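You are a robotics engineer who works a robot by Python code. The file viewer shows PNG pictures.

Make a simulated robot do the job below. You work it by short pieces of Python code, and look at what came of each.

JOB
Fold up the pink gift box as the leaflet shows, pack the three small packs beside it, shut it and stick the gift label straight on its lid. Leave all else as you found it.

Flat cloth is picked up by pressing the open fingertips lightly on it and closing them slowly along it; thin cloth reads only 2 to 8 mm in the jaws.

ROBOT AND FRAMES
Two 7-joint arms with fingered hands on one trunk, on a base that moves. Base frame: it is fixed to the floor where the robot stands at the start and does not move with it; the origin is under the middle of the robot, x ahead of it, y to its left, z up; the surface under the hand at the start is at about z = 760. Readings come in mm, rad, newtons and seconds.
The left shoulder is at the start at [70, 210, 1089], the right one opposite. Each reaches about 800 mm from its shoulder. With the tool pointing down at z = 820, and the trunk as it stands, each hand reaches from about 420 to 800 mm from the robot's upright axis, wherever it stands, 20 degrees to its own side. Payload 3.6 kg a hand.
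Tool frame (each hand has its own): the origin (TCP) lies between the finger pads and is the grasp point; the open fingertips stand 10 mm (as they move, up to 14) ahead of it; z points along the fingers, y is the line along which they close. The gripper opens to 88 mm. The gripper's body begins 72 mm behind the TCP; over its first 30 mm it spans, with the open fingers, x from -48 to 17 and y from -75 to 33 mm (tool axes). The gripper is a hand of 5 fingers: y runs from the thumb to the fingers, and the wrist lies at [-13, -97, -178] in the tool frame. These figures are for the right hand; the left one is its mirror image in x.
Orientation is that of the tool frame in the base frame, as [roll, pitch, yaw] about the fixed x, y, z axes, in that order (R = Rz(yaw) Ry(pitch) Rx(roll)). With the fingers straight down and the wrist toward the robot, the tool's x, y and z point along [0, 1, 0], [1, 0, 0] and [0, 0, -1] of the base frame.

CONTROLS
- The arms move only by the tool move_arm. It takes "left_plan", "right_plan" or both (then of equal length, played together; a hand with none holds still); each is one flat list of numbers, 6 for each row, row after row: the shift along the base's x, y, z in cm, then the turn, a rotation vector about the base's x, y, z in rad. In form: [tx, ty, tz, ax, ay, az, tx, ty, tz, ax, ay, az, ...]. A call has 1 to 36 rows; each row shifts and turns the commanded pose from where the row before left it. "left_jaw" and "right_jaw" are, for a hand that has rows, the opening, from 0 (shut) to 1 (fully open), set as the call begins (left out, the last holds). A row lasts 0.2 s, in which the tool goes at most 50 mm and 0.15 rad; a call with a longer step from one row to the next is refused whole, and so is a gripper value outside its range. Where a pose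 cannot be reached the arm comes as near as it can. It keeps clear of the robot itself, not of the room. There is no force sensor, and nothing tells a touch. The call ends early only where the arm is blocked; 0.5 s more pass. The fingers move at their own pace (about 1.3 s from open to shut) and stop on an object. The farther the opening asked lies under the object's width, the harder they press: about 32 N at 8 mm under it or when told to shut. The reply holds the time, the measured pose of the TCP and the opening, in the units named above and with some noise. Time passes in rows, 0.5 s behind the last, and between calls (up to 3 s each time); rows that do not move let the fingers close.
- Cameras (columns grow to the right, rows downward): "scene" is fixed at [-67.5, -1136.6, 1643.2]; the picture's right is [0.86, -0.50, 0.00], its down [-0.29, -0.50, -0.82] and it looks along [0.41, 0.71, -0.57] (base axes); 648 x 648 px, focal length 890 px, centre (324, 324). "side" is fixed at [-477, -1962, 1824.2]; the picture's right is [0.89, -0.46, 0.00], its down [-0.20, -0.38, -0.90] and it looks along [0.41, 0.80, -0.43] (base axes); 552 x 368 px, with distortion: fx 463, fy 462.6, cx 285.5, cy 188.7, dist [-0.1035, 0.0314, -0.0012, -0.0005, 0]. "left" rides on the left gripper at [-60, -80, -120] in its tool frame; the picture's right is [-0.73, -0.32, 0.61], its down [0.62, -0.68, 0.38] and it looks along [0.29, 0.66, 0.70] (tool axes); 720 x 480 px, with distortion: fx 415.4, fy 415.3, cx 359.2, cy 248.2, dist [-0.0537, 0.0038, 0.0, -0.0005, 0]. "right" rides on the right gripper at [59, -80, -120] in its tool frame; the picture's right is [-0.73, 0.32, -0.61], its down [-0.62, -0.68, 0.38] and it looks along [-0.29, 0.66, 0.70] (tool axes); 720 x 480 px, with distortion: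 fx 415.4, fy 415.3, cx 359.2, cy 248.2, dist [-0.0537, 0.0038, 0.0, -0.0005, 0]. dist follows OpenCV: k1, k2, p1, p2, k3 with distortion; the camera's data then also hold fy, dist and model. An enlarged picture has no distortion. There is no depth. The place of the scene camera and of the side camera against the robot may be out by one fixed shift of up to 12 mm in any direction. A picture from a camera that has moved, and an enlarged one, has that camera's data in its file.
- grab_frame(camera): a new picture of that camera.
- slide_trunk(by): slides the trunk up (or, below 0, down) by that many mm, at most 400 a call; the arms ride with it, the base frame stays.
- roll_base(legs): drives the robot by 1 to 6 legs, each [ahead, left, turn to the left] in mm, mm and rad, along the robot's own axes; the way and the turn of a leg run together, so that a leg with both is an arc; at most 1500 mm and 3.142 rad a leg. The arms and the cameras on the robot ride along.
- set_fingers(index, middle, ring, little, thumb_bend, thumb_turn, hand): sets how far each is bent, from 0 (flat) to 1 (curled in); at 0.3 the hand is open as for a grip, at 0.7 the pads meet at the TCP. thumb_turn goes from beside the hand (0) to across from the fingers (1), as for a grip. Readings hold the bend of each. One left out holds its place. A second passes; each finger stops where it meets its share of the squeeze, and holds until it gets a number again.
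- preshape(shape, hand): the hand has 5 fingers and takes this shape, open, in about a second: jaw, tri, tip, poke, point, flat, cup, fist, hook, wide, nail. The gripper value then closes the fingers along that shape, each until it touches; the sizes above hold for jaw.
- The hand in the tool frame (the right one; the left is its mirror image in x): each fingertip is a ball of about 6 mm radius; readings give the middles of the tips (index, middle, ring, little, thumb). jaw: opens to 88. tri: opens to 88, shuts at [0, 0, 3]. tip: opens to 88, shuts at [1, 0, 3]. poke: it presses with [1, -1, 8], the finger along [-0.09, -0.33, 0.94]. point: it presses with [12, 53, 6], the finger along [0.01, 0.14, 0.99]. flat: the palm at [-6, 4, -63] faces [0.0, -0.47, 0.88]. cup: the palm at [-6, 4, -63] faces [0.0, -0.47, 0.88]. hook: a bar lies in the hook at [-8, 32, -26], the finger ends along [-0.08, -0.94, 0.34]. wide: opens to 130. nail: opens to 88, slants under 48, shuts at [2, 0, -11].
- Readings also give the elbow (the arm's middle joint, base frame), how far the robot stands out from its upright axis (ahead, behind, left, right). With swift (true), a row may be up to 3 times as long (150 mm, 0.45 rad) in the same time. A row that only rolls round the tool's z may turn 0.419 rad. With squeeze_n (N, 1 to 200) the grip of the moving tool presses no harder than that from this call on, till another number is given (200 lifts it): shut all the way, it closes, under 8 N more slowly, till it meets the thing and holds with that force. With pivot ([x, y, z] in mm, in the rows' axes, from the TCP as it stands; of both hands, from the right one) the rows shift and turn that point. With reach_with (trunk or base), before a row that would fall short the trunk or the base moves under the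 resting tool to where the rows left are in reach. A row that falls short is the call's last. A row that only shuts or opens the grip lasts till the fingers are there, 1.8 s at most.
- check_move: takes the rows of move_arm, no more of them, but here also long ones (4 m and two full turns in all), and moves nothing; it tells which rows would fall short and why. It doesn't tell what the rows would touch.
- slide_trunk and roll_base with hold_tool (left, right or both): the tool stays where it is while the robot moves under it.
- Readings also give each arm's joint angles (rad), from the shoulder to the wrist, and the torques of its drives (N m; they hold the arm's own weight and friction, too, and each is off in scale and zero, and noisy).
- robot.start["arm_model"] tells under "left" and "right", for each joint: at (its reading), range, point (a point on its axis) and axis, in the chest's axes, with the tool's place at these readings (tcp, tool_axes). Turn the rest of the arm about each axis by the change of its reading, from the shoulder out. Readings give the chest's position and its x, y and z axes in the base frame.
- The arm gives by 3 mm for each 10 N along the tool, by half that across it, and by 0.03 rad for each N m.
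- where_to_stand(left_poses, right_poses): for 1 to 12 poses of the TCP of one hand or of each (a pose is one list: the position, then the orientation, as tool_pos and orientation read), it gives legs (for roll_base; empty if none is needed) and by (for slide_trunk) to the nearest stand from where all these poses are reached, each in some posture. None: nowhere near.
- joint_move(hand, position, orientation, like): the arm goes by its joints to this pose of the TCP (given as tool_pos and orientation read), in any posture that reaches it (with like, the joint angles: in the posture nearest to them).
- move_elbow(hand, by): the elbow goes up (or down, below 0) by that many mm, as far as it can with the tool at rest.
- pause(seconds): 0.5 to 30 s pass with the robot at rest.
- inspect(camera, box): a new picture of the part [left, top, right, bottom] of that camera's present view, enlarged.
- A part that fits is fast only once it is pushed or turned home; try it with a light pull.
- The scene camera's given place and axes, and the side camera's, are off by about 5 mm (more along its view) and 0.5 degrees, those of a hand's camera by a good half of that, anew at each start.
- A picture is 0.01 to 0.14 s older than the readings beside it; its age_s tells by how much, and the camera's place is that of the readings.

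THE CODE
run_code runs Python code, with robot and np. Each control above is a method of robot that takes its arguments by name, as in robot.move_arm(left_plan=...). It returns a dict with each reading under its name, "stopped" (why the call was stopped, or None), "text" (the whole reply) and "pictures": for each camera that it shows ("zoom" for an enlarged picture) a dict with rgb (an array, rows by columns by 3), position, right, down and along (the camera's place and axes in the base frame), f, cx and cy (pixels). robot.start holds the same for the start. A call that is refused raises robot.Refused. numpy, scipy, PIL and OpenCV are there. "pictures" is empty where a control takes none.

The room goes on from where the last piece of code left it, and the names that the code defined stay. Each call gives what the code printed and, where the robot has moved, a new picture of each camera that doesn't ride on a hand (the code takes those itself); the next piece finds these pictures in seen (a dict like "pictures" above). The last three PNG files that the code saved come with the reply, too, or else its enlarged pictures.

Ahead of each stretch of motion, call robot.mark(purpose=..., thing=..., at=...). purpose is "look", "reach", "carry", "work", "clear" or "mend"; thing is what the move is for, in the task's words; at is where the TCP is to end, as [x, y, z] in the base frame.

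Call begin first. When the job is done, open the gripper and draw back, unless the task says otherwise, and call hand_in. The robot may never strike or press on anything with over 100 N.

Request:
begin()

```text
The code runs in /workdir/runs/start0.
t: 0.0
left_tool_pos: [375.6, 344.2, 1001.1]
left_orientation: [-3.139, 0.002, 1.572]
left_grip_width: 87.6
left_shape: jaw
left_bend: [0.3, 0.3, 0.3, 0.3, 0.3, 0.97]
left_fingertips: [[-5.2, 49.8, 1.8], [9.0, 50.1, 3.6], [22.7, 49.9, 0.3], [36.4, 48.5, -16.2], [-0.1, -49.9, 1.4]]
left_joint angles: [0.716, 1.95, -0.497, 2.407, 1.529, -1.012, 0.738]
left_joint torques: [3.18, 7.74, 5.06, -2.14, -0.22, 0.35, -0.01]
left_elbow: [24.8, 500.5, 1182.4]
right_tool_pos: [455.8, -72.6, 1034.1]
right_orientation: [3.14, 0.0, 1.572]
right_grip_width: 87.5
right_shape: jaw
right_bend: [0.3, 0.3, 0.3, 0.3, 0.3, 0.97]
right_fingertips: [[4.9, 48.8, 2.1], [-9.0, 50.2, 2.6], [-22.9, 50.6, -0.6], [-35.7, 48.1, -16.3], [0.5, -50.2, 1.5]]
right_joint angles: [2.548, 0.496, -2.197, 2.15, 1.576, -1.03, 1.56]
right_joint torques: [7.88, -1.29, 3.39, -2.94, -0.49, 0.03, -0.04]
right_elbow: [239.1, -333.7, 1312.0]
trunk travel left (down, up): [-625.0, 315.0]
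robot x, y, heading: [-2.6, -0.2, -0.004]
stands out: [520.0, 267.0, 577.0, 407.0]
chest position: [2.0, 0.6, 1088.6]
chest axes: [[1.0, 0.0, -0.0017], [0.0, 1.0, -0.001], [0.0017, 0.001, 1.0]]
at 0 s; pictures: scene, side
```

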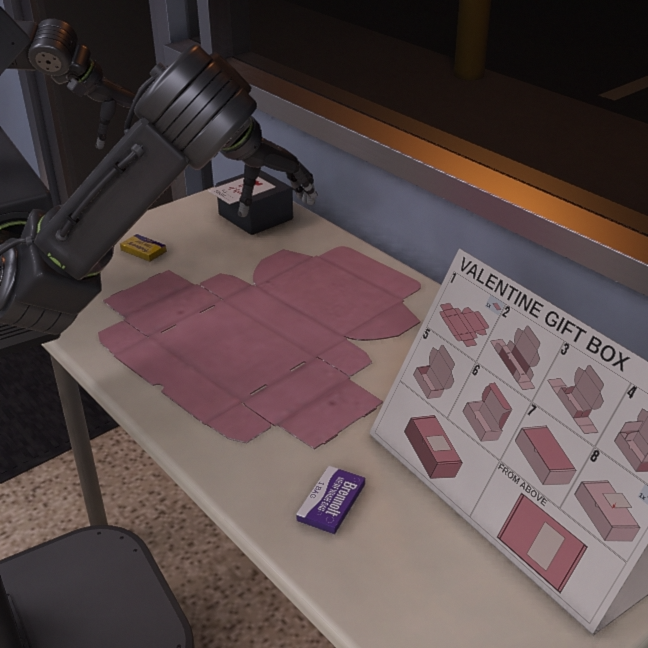

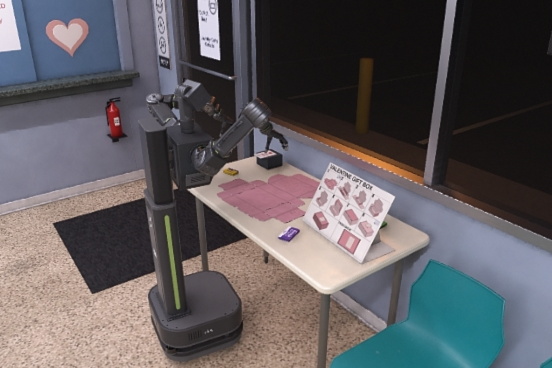

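```python
import os
from PIL import Image
print(os.getcwd())
print({k:(v if k!='pictures' else list(v.keys())) for k,v in robot.start.items() if k not in('text',)})
def sv(p,name):
    Image.fromarray(p['rgb']).save(name); print(name,p['rgb'].shape, {k:v for k,v in p.items() if k!='rgb'})
r=robot.inspect(camera='scene',box=[400,245,648,493]); sv(r['pictures']['zoom'],'a.png')
r=robot.inspect(camera='scene',box=[380,385,648,648]); sv(r['pictures']['zoom'],'b.png')
r=robot.inspect(camera='scene',box=[85,170,435,520]); sv(r['pictures']['zoom'],'c.png')
```

```text
/workdir/runs/start0
{'stopped': None, 't': 0.0, 'left_tool_pos': [375.6, 344.2, 1001.1], 'left_orientation': [-3.139, 0.002, 1.572], 'left_grip_width': 87.6, 'left_shape': 'jaw', 'left_bend': [0.3, 0.3, 0.3, 0.3, 0.3, 0.97], 'left_fingertips': [[-5.2, 49.8, 1.8], [9.0, 50.1, 3.6], [22.7, 49.9, 0.3], [36.4, 48.5, -16.2], [-0.1, -49.9, 1.4]], 'left_joint angles': [0.716, 1.95, -0.497, 2.407, 1.529, -1.012, 0.738], 'left_joint torques': [3.18, 7.74, 5.06, -2.14, -0.22, 0.35, -0.01], 'left_elbow': [24.8, 500.5, 1182.4], 'right_tool_pos': [455.8, -72.6, 1034.1], 'right_orientation': [3.14, 0.0, 1.572], 'right_grip_width': 87.5, 'right_shape': 'jaw', 'right_bend': [0.3, 0.3, 0.3, 0.3, 0.3, 0.97], 'right_fingertips': [[4.9, 48.8, 2.1], [-9.0, 50.2, 2.6], [-22.9, 50.6, -0.6], [-35.7, 48.1, -16.3], [0.5, -50.2, 1.5]], 'right_joint angles': [2.548, 0.496, -2.197, 2.15, 1.576, -1.03, 1.56], 'right_joint torques': [7.88, -1.29, 3.39, -2.94, -0.49, 0.03, -0.04], 'right_elbow': [239.1, -333.7, 1312.0], 'trunk travel left (down, up)': [-625.0, 315.0], 'robot x, y, heading': [-2.6, -0.2, -0.004], 'stands out': [520.0, 267.0, 577.0, 407.0], 'chest position': [2.0, 0.6, 1088.6], 'chest axes': [[1.0, 0.0, -0.0017], [0.0, 1.0, -0.001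], [0.0017, 0.001, 1.0]], 'pictures': ['scene', 'right', 'left', 'side'], 'arm_model': {'left': {'at': [0.71593, 1.94971, -0.49742, 2.40733, 1.52908, -1.01281, 0.7388], 'range': [[-1.15192, 2.96706], [-0.40143, 2.56563], [-2.56563, 2.56563], [0.03491, 2.51327], [-2.86234, 2.86234], [-1.41372, 1.41372], [-3.00197, 3.00197]], 'point': [[68.2, 141.3, 0.4], [68.2, 209.2, 0.5], [45.8, 294.7, 26.2], [21.3, 499.3, 93.4], [113.6, 468.0, 100.0], [275.9, 354.8, 91.3], [309.1, 354.9, 47.4]], 'axis': [[0.0, -1.0, -0.001], [0.7534, -0.0006, 0.6575], [0.2433, -0.9288, -0.2797], [0.1774, 0.326, -0.9286], [-0.8196, 0.5713, 0.0441], [-0.537, -0.7389, -0.407], [-0.6035, -0.0006, 0.7973]], 'slides': [False, False, False, False, False, False, False], 'tcp': [373.1, 342.4, -86.4], 'tool_axes': [[0.0001, 1.0, 0.0008], [1.0, -0.0001, 0.0022], [0.0022, 0.0008, -1.0]]}, 'right': {'at': [2.54783, 0.49567, -2.19667, 2.15007, 1.57551, -1.02957, 1.56067], 'range': [[-1.15192, 2.96706], [-0.40143, 2.56563], [-2.56563, 2.56563], [0.03491, 2.51327], [-2.86234, 2.86234], [-1.41372, 1.41372], [-3.00197, 3.00197]], 'point': [[68.2, -143.4, 0.1], [68.2, -211.4, 0.0], [113.4, -255.2, 67.2], [239.2, -336.8, 223.6], [292.0, -257.1, 203.6], [355.0, -87.3, 123.5], [388.2, -87.3, 79.6]], 'axis': [[0.0, -1.0, -0.001], [0.8298, 0.0006, -0.5581], [0.4909, -0.4764, 0.7294], [-0.517, 0.5146, 0.6841], [0.3182, 0.8574, -0.4046], [0.7971, -0.0109, 0.6038], [0.6038, 0.0008, -0.7971]], 'slides': [False, False, False, False, False, False, False], 'tcp': [452.3, -74.5, -54.1], 'tool_axes': [[0.0001, 1.0, 0.0011], [1.0, -0.0001, 0.0025], [0.0025, 0.0011, -1.0]]}}}
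a.png (648, 648, 3) {'position': array([  -67.5, -1136.6,  1643.2]), 'right': array([ 0.8646, -0.5025,  0.    ]), 'down': array([-0.2884, -0.4963, -0.8189]), 'along': array([ 0.4114,  0.708 , -0.574 ]), 'f': 2326.0, 'cx': -198.6, 'cy': 206.4, 'age_s': 0.114}
b.png (648, 648, 3) {'position': array([  -67.5, -1136.6,  1643.2]), 'right': array([ 0.8646, -0.5025,  0.    ]), 'down': array([-0.2884, -0.4963, -0.8189]), 'along': array([ 0.4114,  0.708 , -0.574 ]), 'f': 2152.4, 'cx': -135.4, 'cy': -135.4, 'age_s': 0.114}
c.png (648, 648, 3) {'position': array([  -67.5, -1136.6,  1643.2]), 'right': array([ 0.8646, -0.5025,  0.    ]), 'down': array([-0.2884, -0.4963, -0.8189]), 'along': array([ 0.4114,  0.708 , -0.574 ]), 'f': 1648.1, 'cx': 442.5, 'cy': 285.1, 'age_s': 0.114}
at 0 s; pictures: a.png, b.png, c.png
```

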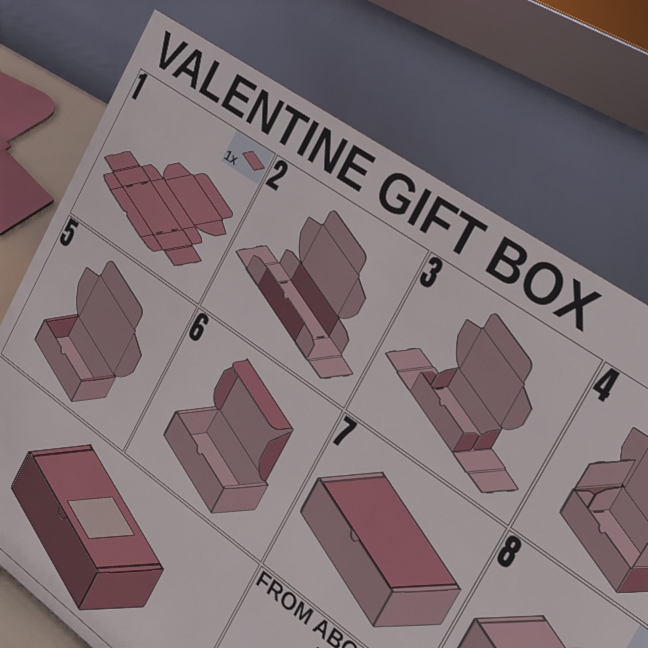

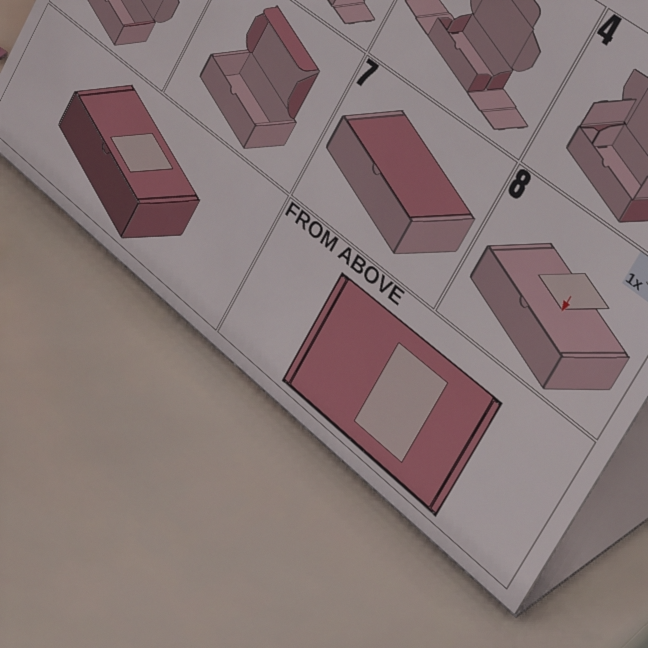

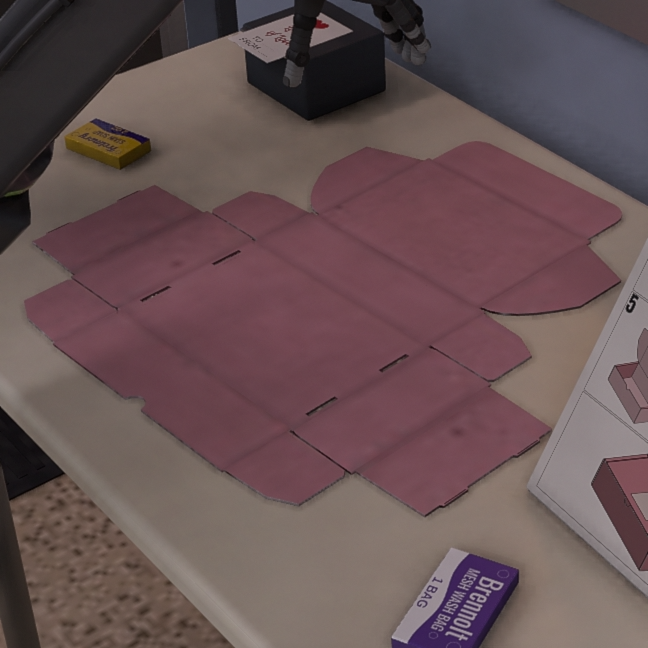

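```python
def sv(p,name):
    Image.fromarray(p['rgb']).save(name)
import cv2
def bright(a,g=0.7):
    return (255*(a/255.)**g).astype(np.uint8)
L0=robot.grab_frame(camera='left')['pictures']['left']
R0=robot.grab_frame(camera='right')['pictures']['right']
sv(L0,'l.png'); sv(R0,'r.png')
ims=[]
for b in [[425,275,533,383],[470,305,578,413],[535,335,643,443],[540,385,648,493]]:
    ims.append(bright(robot.inspect(camera='scene',box=b)['pictures']['zoom']['rgb']))
Image.fromarray(np.vstack([np.hstack(ims[:2]),np.hstack(ims[2:])])).save('a.png')
print({k:v for k,v in L0.items() if k!='rgb'})
```

```text
{'position': array([ 297.5,  285.2, 1120.6]), 'right': array([-0.3224, -0.7266, -0.6067]), 'down': array([-0.6819,  0.6228, -0.3836]), 'along': array([ 0.6566,  0.2901, -0.6962]), 'f': 415.4, 'cx': 359.2, 'cy': 248.2, 'fy': 415.3, 'dist': array([-0.0537,  0.0038,  0.    , -0.0005,  0.    ]), 'model': 'radial', 'age_s': 0.122}
at 0 s; pictures: l.png, r.png, a.png
```

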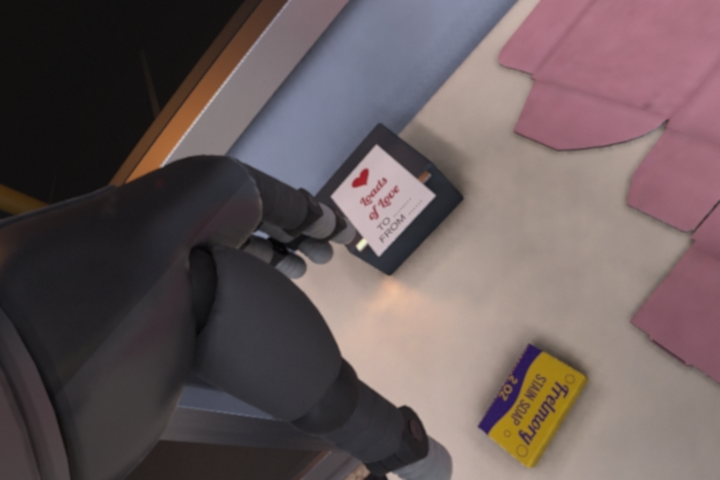

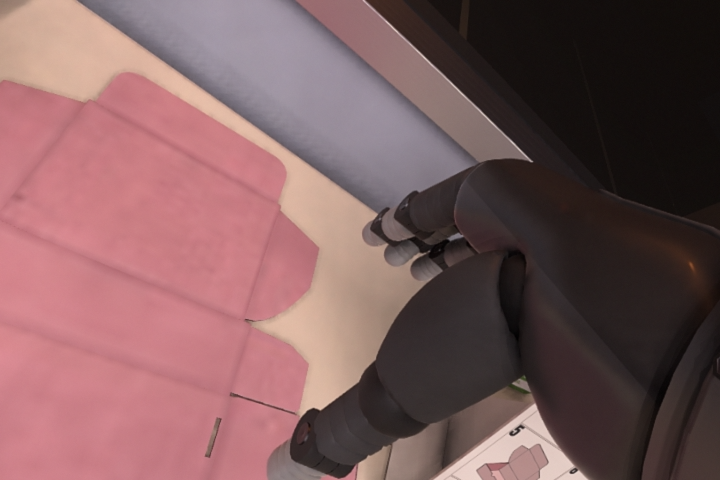

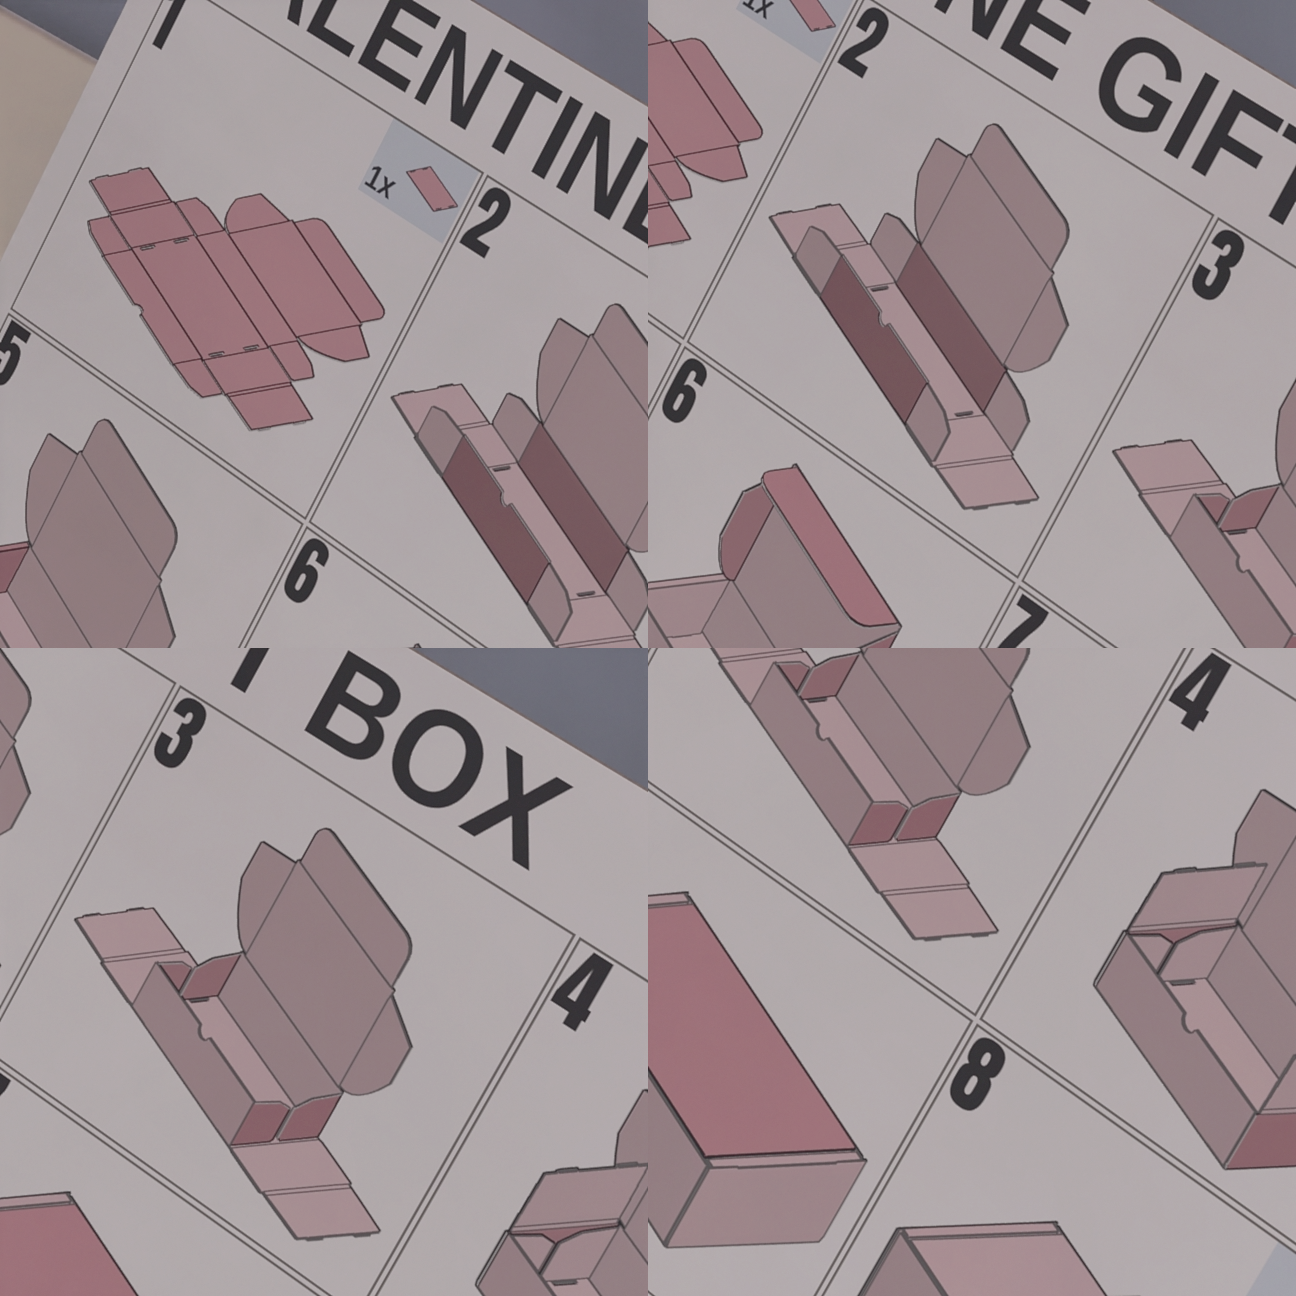

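```python
ims=[]
for b in [[400,325,508,433],[440,360,548,468],[500,400,608,508],[540,455,648,563]]:
    ims.append(bright(robot.inspect(camera='scene',box=b)['pictures']['zoom']['rgb']))
Image.fromarray(np.vstack([np.hstack(ims[:2]),np.hstack(ims[2:])])).save('a.png')
ims=[]
for b in [[380,395,488,503],[490,485,598,593],[195,145,303,253],[280,445,388,553]]:
    ims.append(bright(robot.inspect(camera='scene',box=b)['pictures']['zoom']['rgb']))
Image.fromarray(np.vstack([np.hstack(ims[:2]),np.hstack(ims[2:])])).save('b.png')
sv(robot.inspect(camera='side',box=[190,130,440,300])['pictures']['zoom'],'c.png')
```

```text
at 0 s; pictures: a.png, b.png, c.png
```

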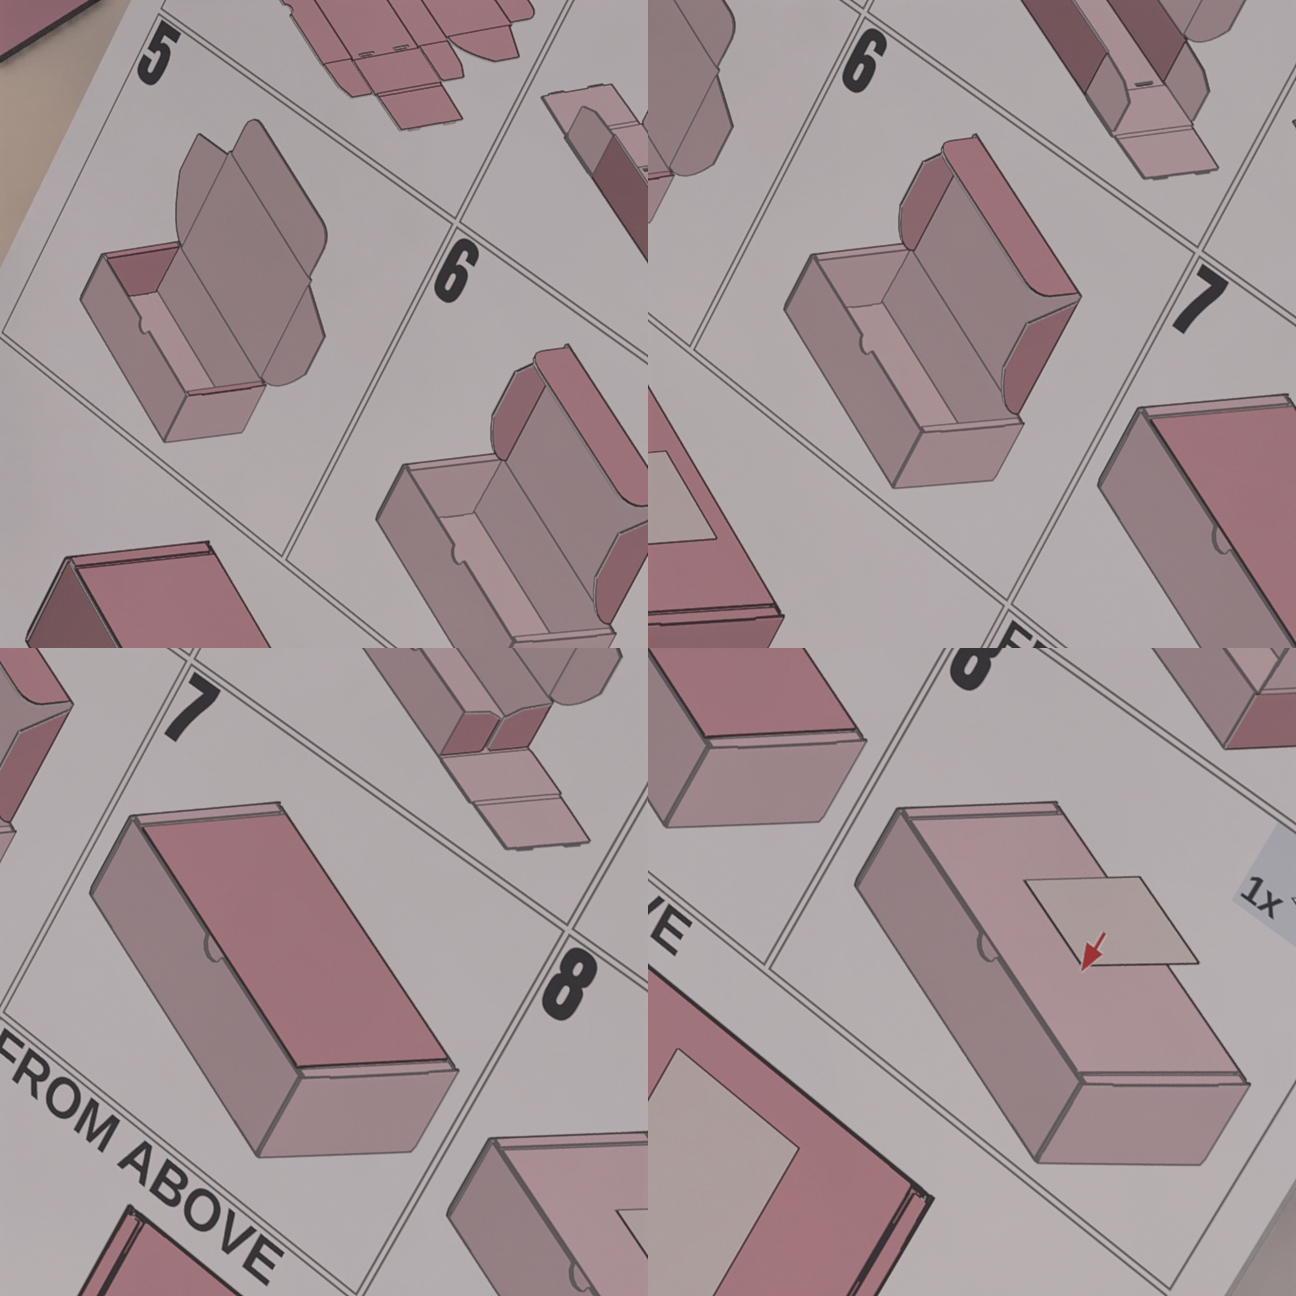

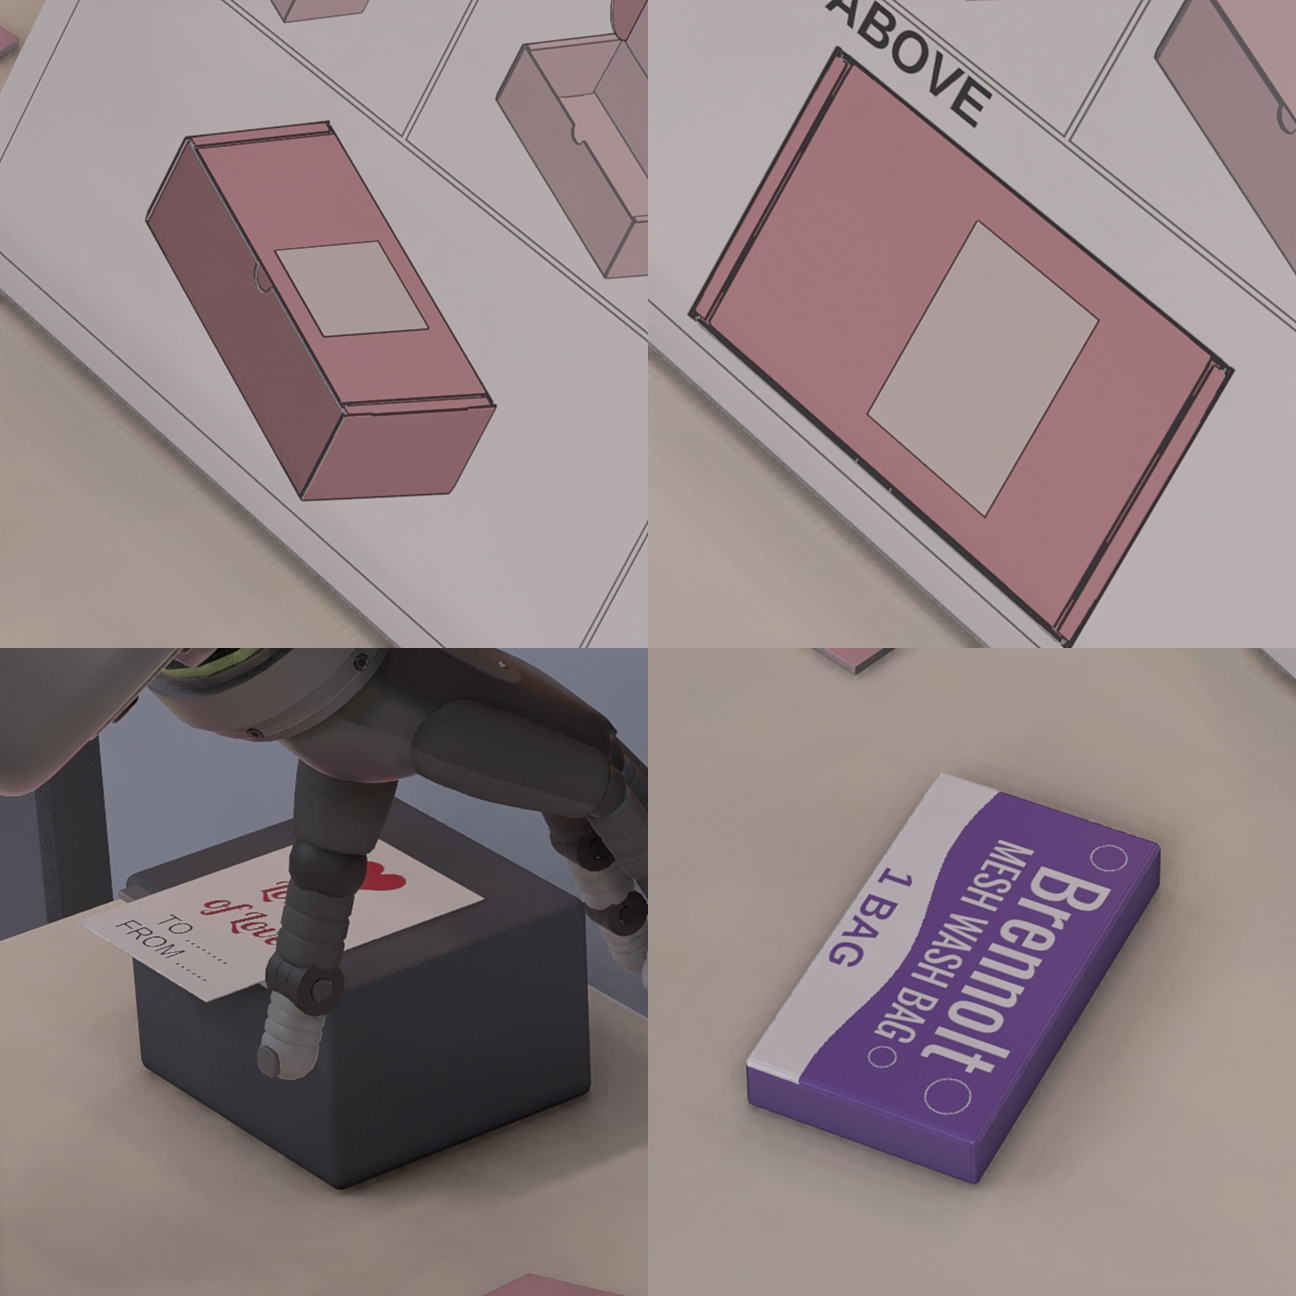

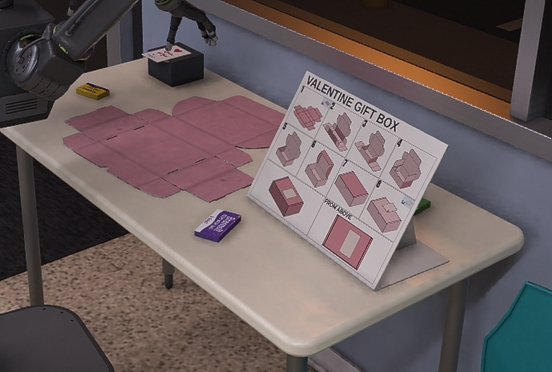

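```python
def proj(p,P):
    P=np.asarray(P,float); d=P-np.array(p['position'])
    x=d@np.array(p['right']); y=d@np.array(p['down']); z=d@np.array(p['along'])
    x=x/z;y=y/z
    if 'dist' in p and p['dist'] is not None:
        k1,k2,p1,p2,k3=p['dist']; r2=x*x+y*y; s=1+k1*r2+k2*r2*r2+k3*r2**3
        x,y=x*s+2*p1*x*y+p2*(r2+2*x*x), y*s+p1*(r2+2*y*y)+2*p2*x*y
    return np.stack([p['cx']+p['f']*x,p['cy']+p.get('fy',p['f'])*y],-1)
def ray(p,uv):
    x=(uv[0]-p['cx'])/p['f']; y=(uv[1]-p['cy'])/p.get('fy',p['f'])
    if 'dist' in p and p['dist'] is not None:
        q=cv2.undistortPoints(np.array([[[x,y]]],float),np.eye(3),np.array(p['dist'],float))[0,0]; x,y=q
    d=x*np.array(p['right'])+y*np.array(p['down'])+np.array(p['along'])
    return np.array(p['position'],float),d/np.linalg.norm(d)
def onz(p,uv,z):
    o,d=ray(p,uv); return o+d*(z-o[2])/d[2]
def tri(*obs):
    A=np.zeros((3,3));b=np.zeros(3);rs=[]
    for p,uv in obs:
        o,d=ray(p,uv);M=np.eye(3)-np.outer(d,d);A+=M;b+=M@o;rs.append((o,M))
    X=np.linalg.solve(A,b); return X.round(1),[round(float(np.linalg.norm(M@(X-o))),1) for o,M in rs]
def ortho(p,z,xr,yr,s=2,grid=50,g=0.7):
    xs=np.arange(xr[1],xr[0],-1/s); ys=np.arange(yr[1],yr[0],-1/s)
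    X,Y=np.meshgrid(xs,ys,indexing='ij'); P=np.stack([X,Y,np.full_like(X,z)],-1)
    uv=proj(p,P).astype(np.float32)-0.5
    im=cv2.remap(p['rgb'],uv[...,0],uv[...,1],cv2.INTER_CUBIC)
    im[((P-np.array(p['position']))@np.array(p['along']))<=1]=0
    im=np.ascontiguousarray(bright(im,g))
    if grid:
        for x in np.arange(np.ceil(xr[0]/grid)*grid,xr[1],grid):
            r=int(round((xr[1]-x)*s)); cv2.putText(im,str(int(x)),(0,r+4),0,0.4,(0,255,255),1)
            for y in np.arange(np.ceil(yr[0]/grid)*grid,yr[1],grid):
                c=int(round((yr[1]-y)*s)); cv2.drawMarker(im,(c,r),(0,255,255),cv2.MARKER_CROSS,6,1)
        for y in np.arange(np.ceil(yr[0]/grid)*grid,yr[1],grid):
            c=int(round((yr[1]-y)*s)); cv2.putText(im,str(int(y)),(c-14,12),0,0.4,(0,255,255),1)
    return im
def zoom(cam,box): return robot.inspect(camera=cam,box=[int(v) for v in box])['pictures']['zoom']
def save(a,n): Image.fromarray(a).save(n)
S0=robot.grab_frame(camera='scene')['pictures']['scene']; D0=robot.grab_frame(camera='side')['pictures']['side']
Z0=zoom('scene',[85,170,435,520]); ZD=zoom('side',[190,130,440,300])
save(ortho(Z0,760,(200,800),(-400,450),1.5),'a.png')
save(ortho(ZD,760,(200,850),(-850,450),1),'b.png')
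save(np.hstack([ortho(L0,760,(300,800),(0,450),1.5),ortho(R0,760,(300,800),(-300,200),1.5)]),'c.png')
```

```text
at 0 s; pictures: a.png, b.png, c.png
```

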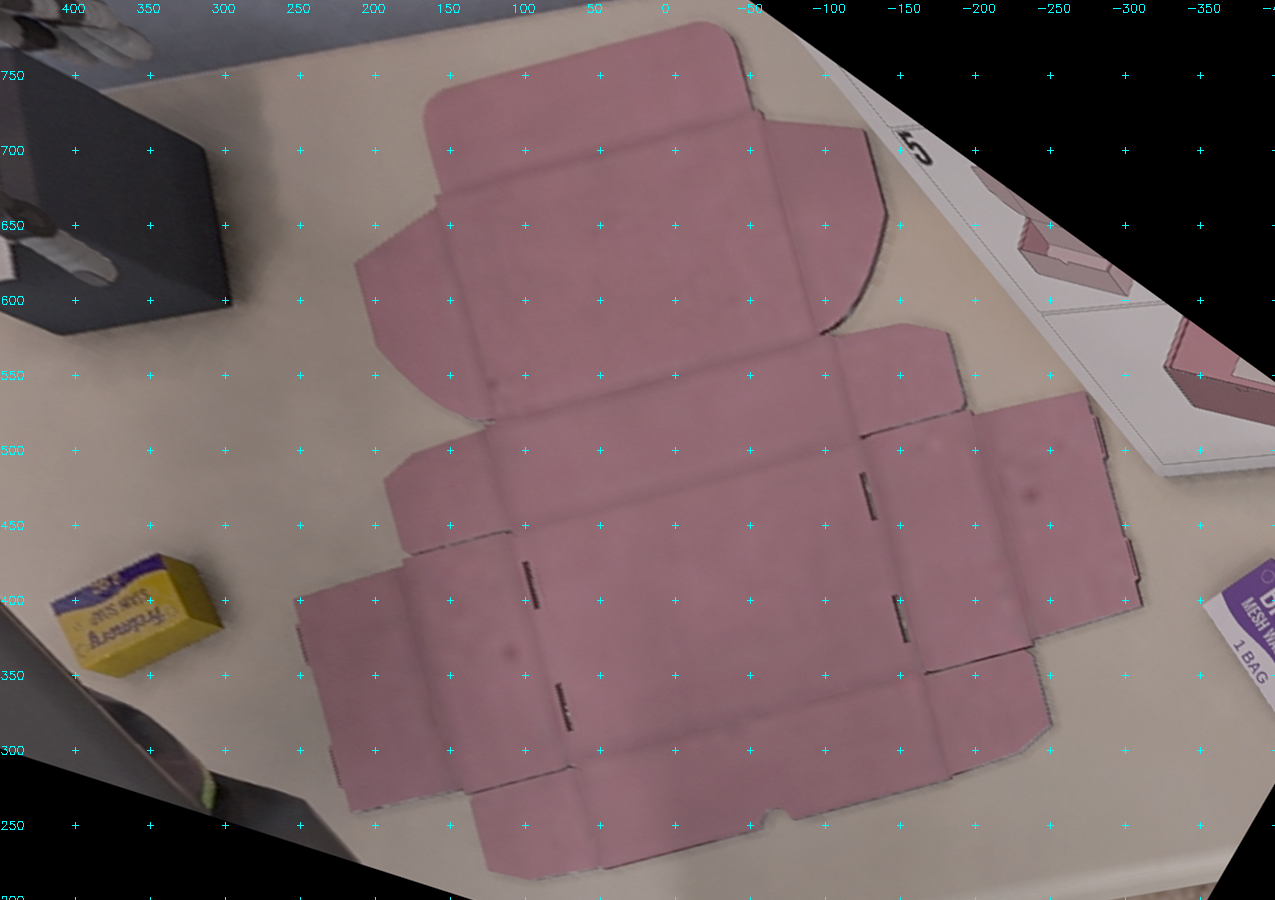

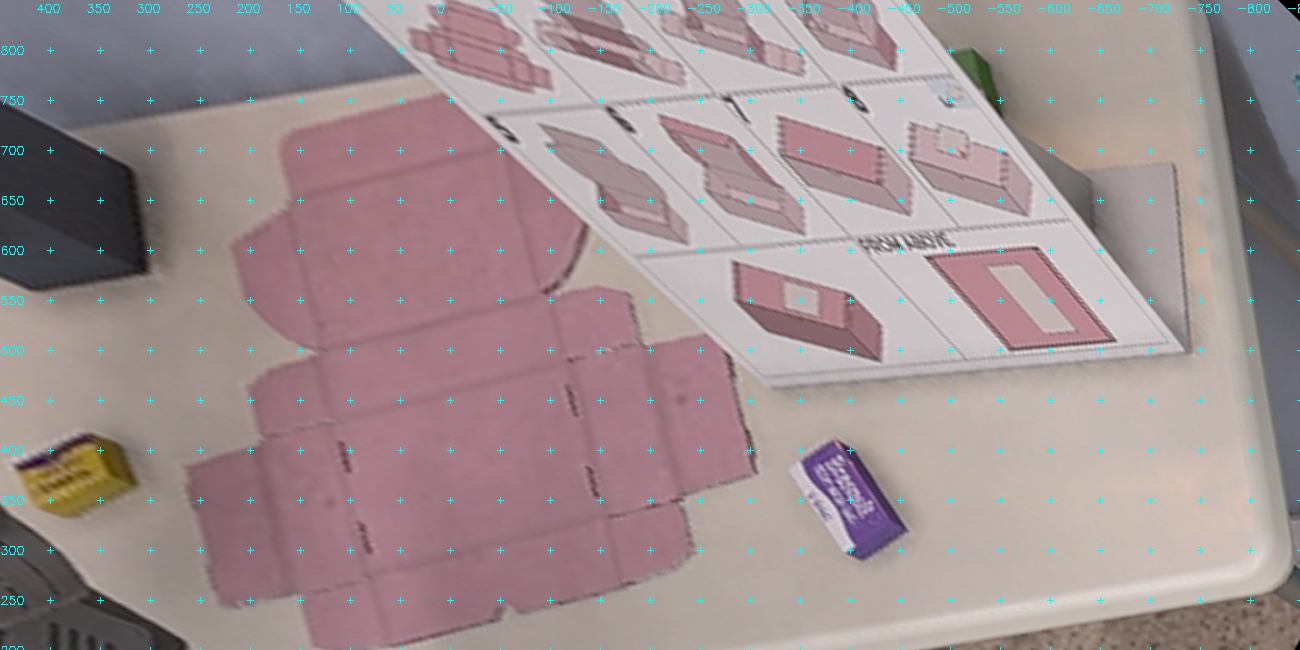

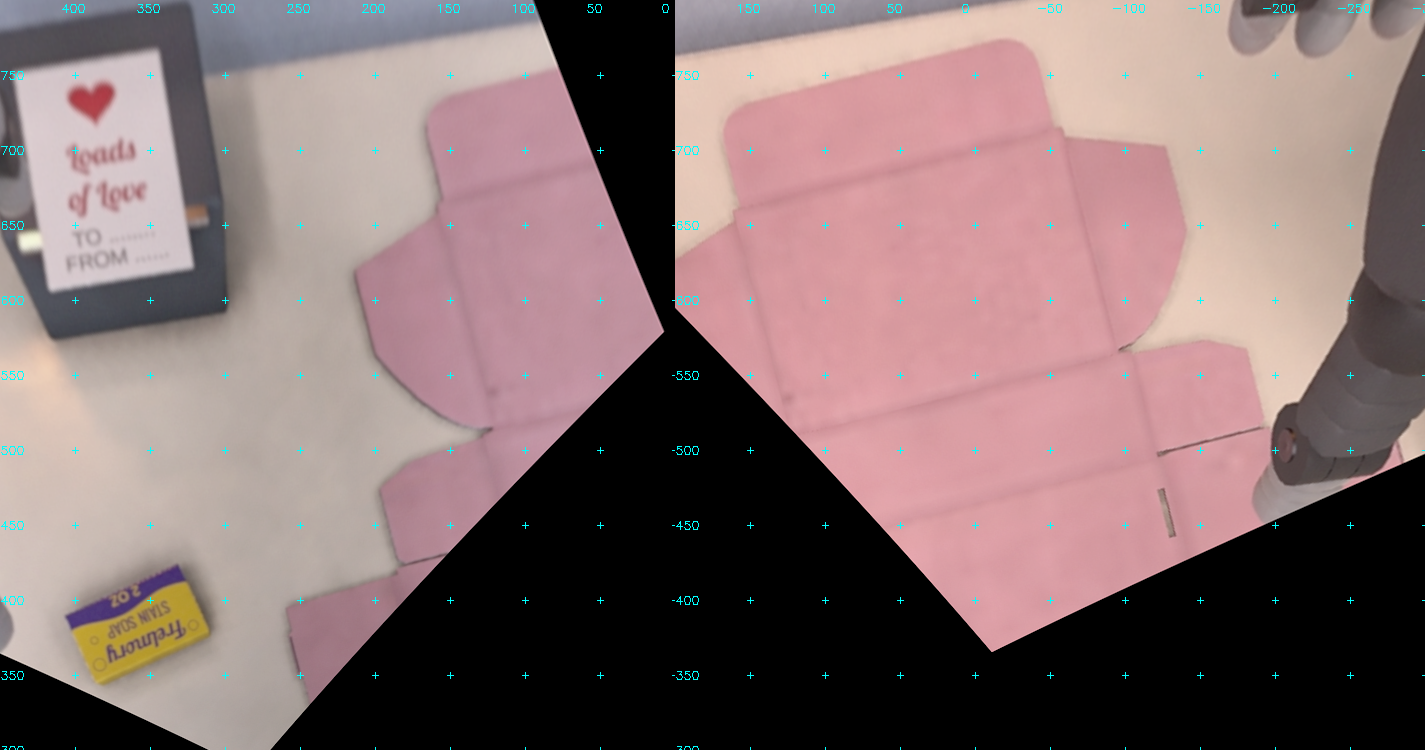

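```python
ZS={}
ims=[]
for i,b in enumerate([[90,255,198,363],[140,355,248,463],[235,350,343,458],[320,290,428,398],[320,225,428,333],[200,230,308,338]]):
    ZS[i]=zoom('scene',b); ims.append(bright(ZS[i]['rgb']))
save(np.vstack([np.hstack(ims[:2]),np.hstack(ims[2:4])]),'a.png')
save(np.hstack(ims[4:]),'b.png')
g1=zoom('side',[355,205,415,245]); g2=zoom('right',[460,340,580,420])
save(np.hstack([cv2.resize(bright(g1['rgb']),(720,480)),bright(g2['rgb'])]),'c.png')
print(onz(R0,(520,383),770),onz(D0,(383,225),770))
```

```text
Traceback (most recent call last):
  File "code5", line 9, in <module>
    save(np.hstack([cv2.resize(bright(g1['rgb']),(720,480)),bright(g2['rgb'])]),'c.png')
         ~~~~~~~~~^^^^^^^^^^^^^^^^^^^^^^^^^^^^^^^^^^^^^^^^^^^^^^^^^^^^^^^^^^^^^
ValueError: all the input array dimensions except for the concatenation axis must match exactly, but along dimension 0, the array at index 0 has size 480 and the array at index 1 has size 482
at 0 s; pictures: a.png, b.png
```

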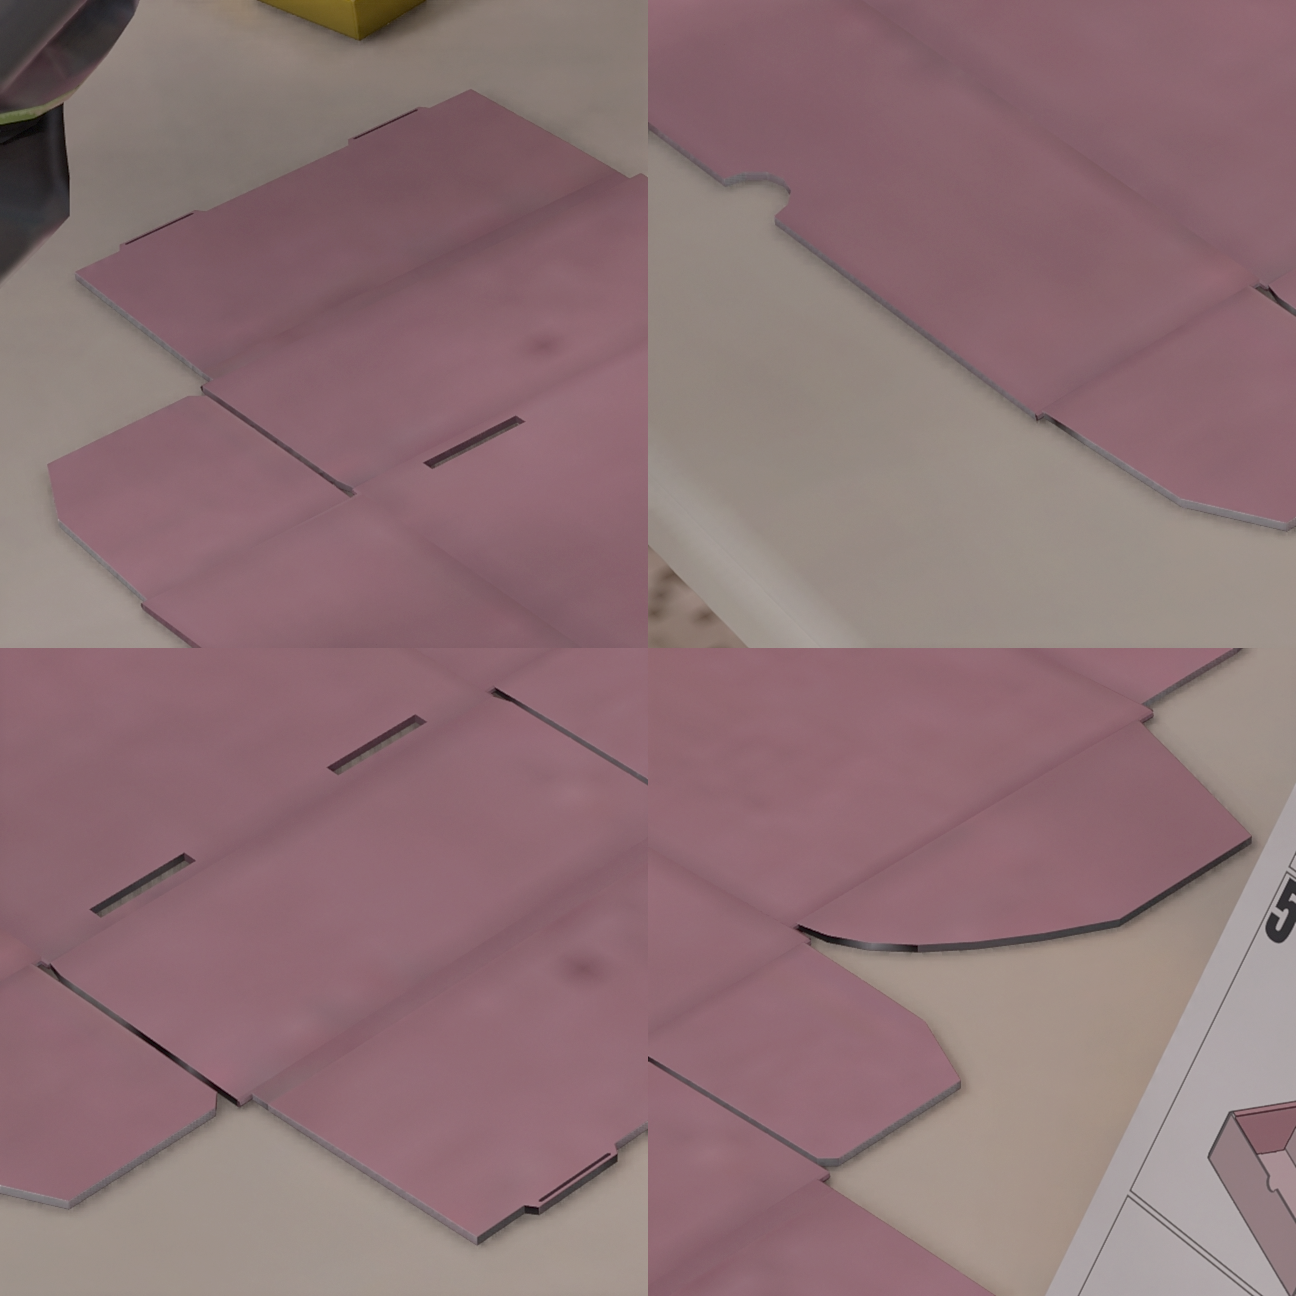

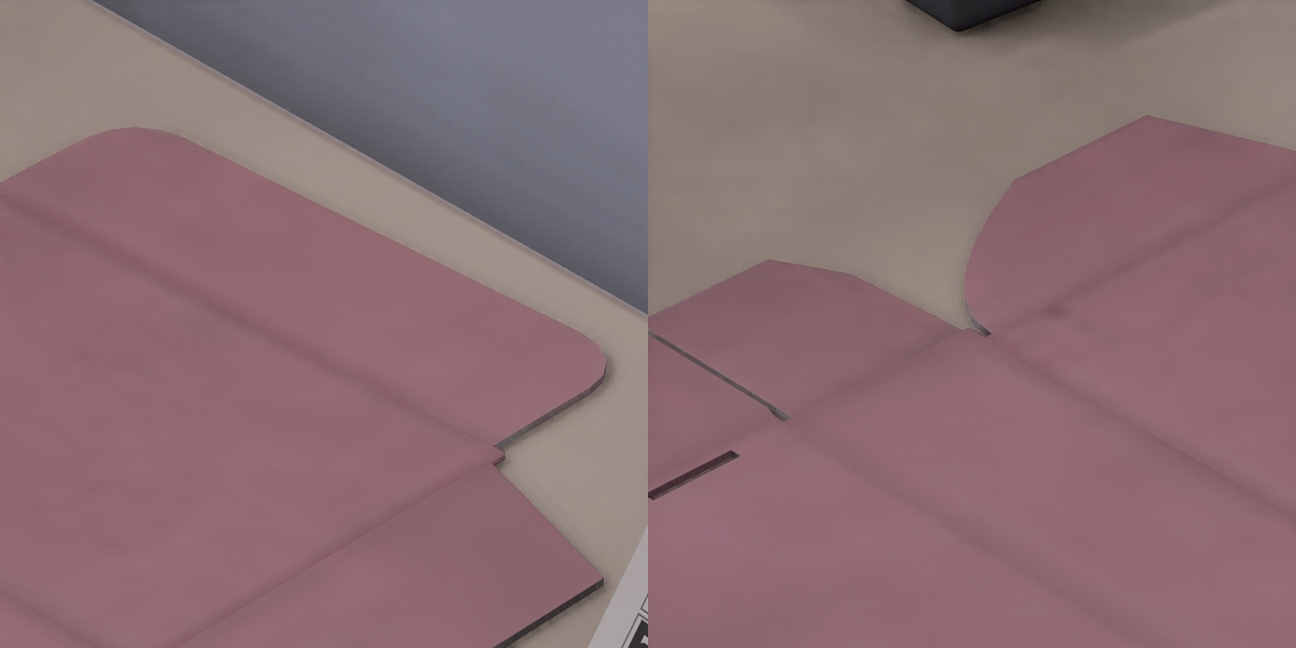

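```python
def hs(*ims,h=None):
    h=h or max(i.shape[0] for i in ims)
    return np.hstack([cv2.resize(i,(int(i.shape[1]*h/i.shape[0]),h),interpolation=cv2.INTER_CUBIC) for i in ims])
save(hs(bright(g1['rgb']),bright(g2['rgb'])),'c.png')
print(onz(R0,(520,383),770),onz(D0,(383,225),770))
save(hs(bright(zoom('scene',[140,40,340,240])['rgb'],0.55),bright(zoom('scene',[0,0,200,200])['rgb'],0.55)),'a.png')
save(hs(bright(zoom('side',[130,70,310,210])['rgb'],0.6),bright(zoom('side',[120,200,300,368])['rgb'],0.6),h=600),'b.png')
print(robot.start['text'] if 'text' in robot.start else '')
```

```text
[ 744.09796492 -523.66880441  770.        ] [ 759.66871586 -541.94240444  770.        ]
t: 0.0
left_tool_pos: [375.6, 344.2, 1001.1]
left_orientation: [-3.139, 0.002, 1.572]
left_grip_width: 87.6
left_shape: jaw
left_bend: [0.3, 0.3, 0.3, 0.3, 0.3, 0.97]
left_fingertips: [[-5.2, 49.8, 1.8], [9.0, 50.1, 3.6], [22.7, 49.9, 0.3], [36.4, 48.5, -16.2], [-0.1, -49.9, 1.4]]
left_joint angles: [0.716, 1.95, -0.497, 2.407, 1.529, -1.012, 0.738]
left_joint torques: [3.18, 7.74, 5.06, -2.14, -0.22, 0.35, -0.01]
left_elbow: [24.8, 500.5, 1182.4]
right_tool_pos: [455.8, -72.6, 1034.1]
right_orientation: [3.14, 0.0, 1.572]
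right_grip_width: 87.5
right_shape: jaw
right_bend: [0.3, 0.3, 0.3, 0.3, 0.3, 0.97]
right_fingertips: [[4.9, 48.8, 2.1], [-9.0, 50.2, 2.6], [-22.9, 50.6, -0.6], [-35.7, 48.1, -16.3], [0.5, -50.2, 1.5]]
right_joint angles: [2.548, 0.496, -2.197, 2.15, 1.576, -1.03, 1.56]
right_joint torques: [7.88, -1.29, 3.39, -2.94, -0.49, 0.03, -0.04]
right_elbow: [239.1, -333.7, 1312.0]
trunk travel left (down, up): [-625.0, 315.0]
robot x, y, heading: [-2.6, -0.2, -0.004]
stands out: [520.0, 267.0, 577.0, 407.0]
chest position: [2.0, 0.6, 1088.6]
chest axes: [[1.0, 0.0, -0.0017], [0.0, 1.0, -0.001], [0.0017, 0.001, 1.0]]
at 0 s; pictures: c.png, a.png, b.png
```

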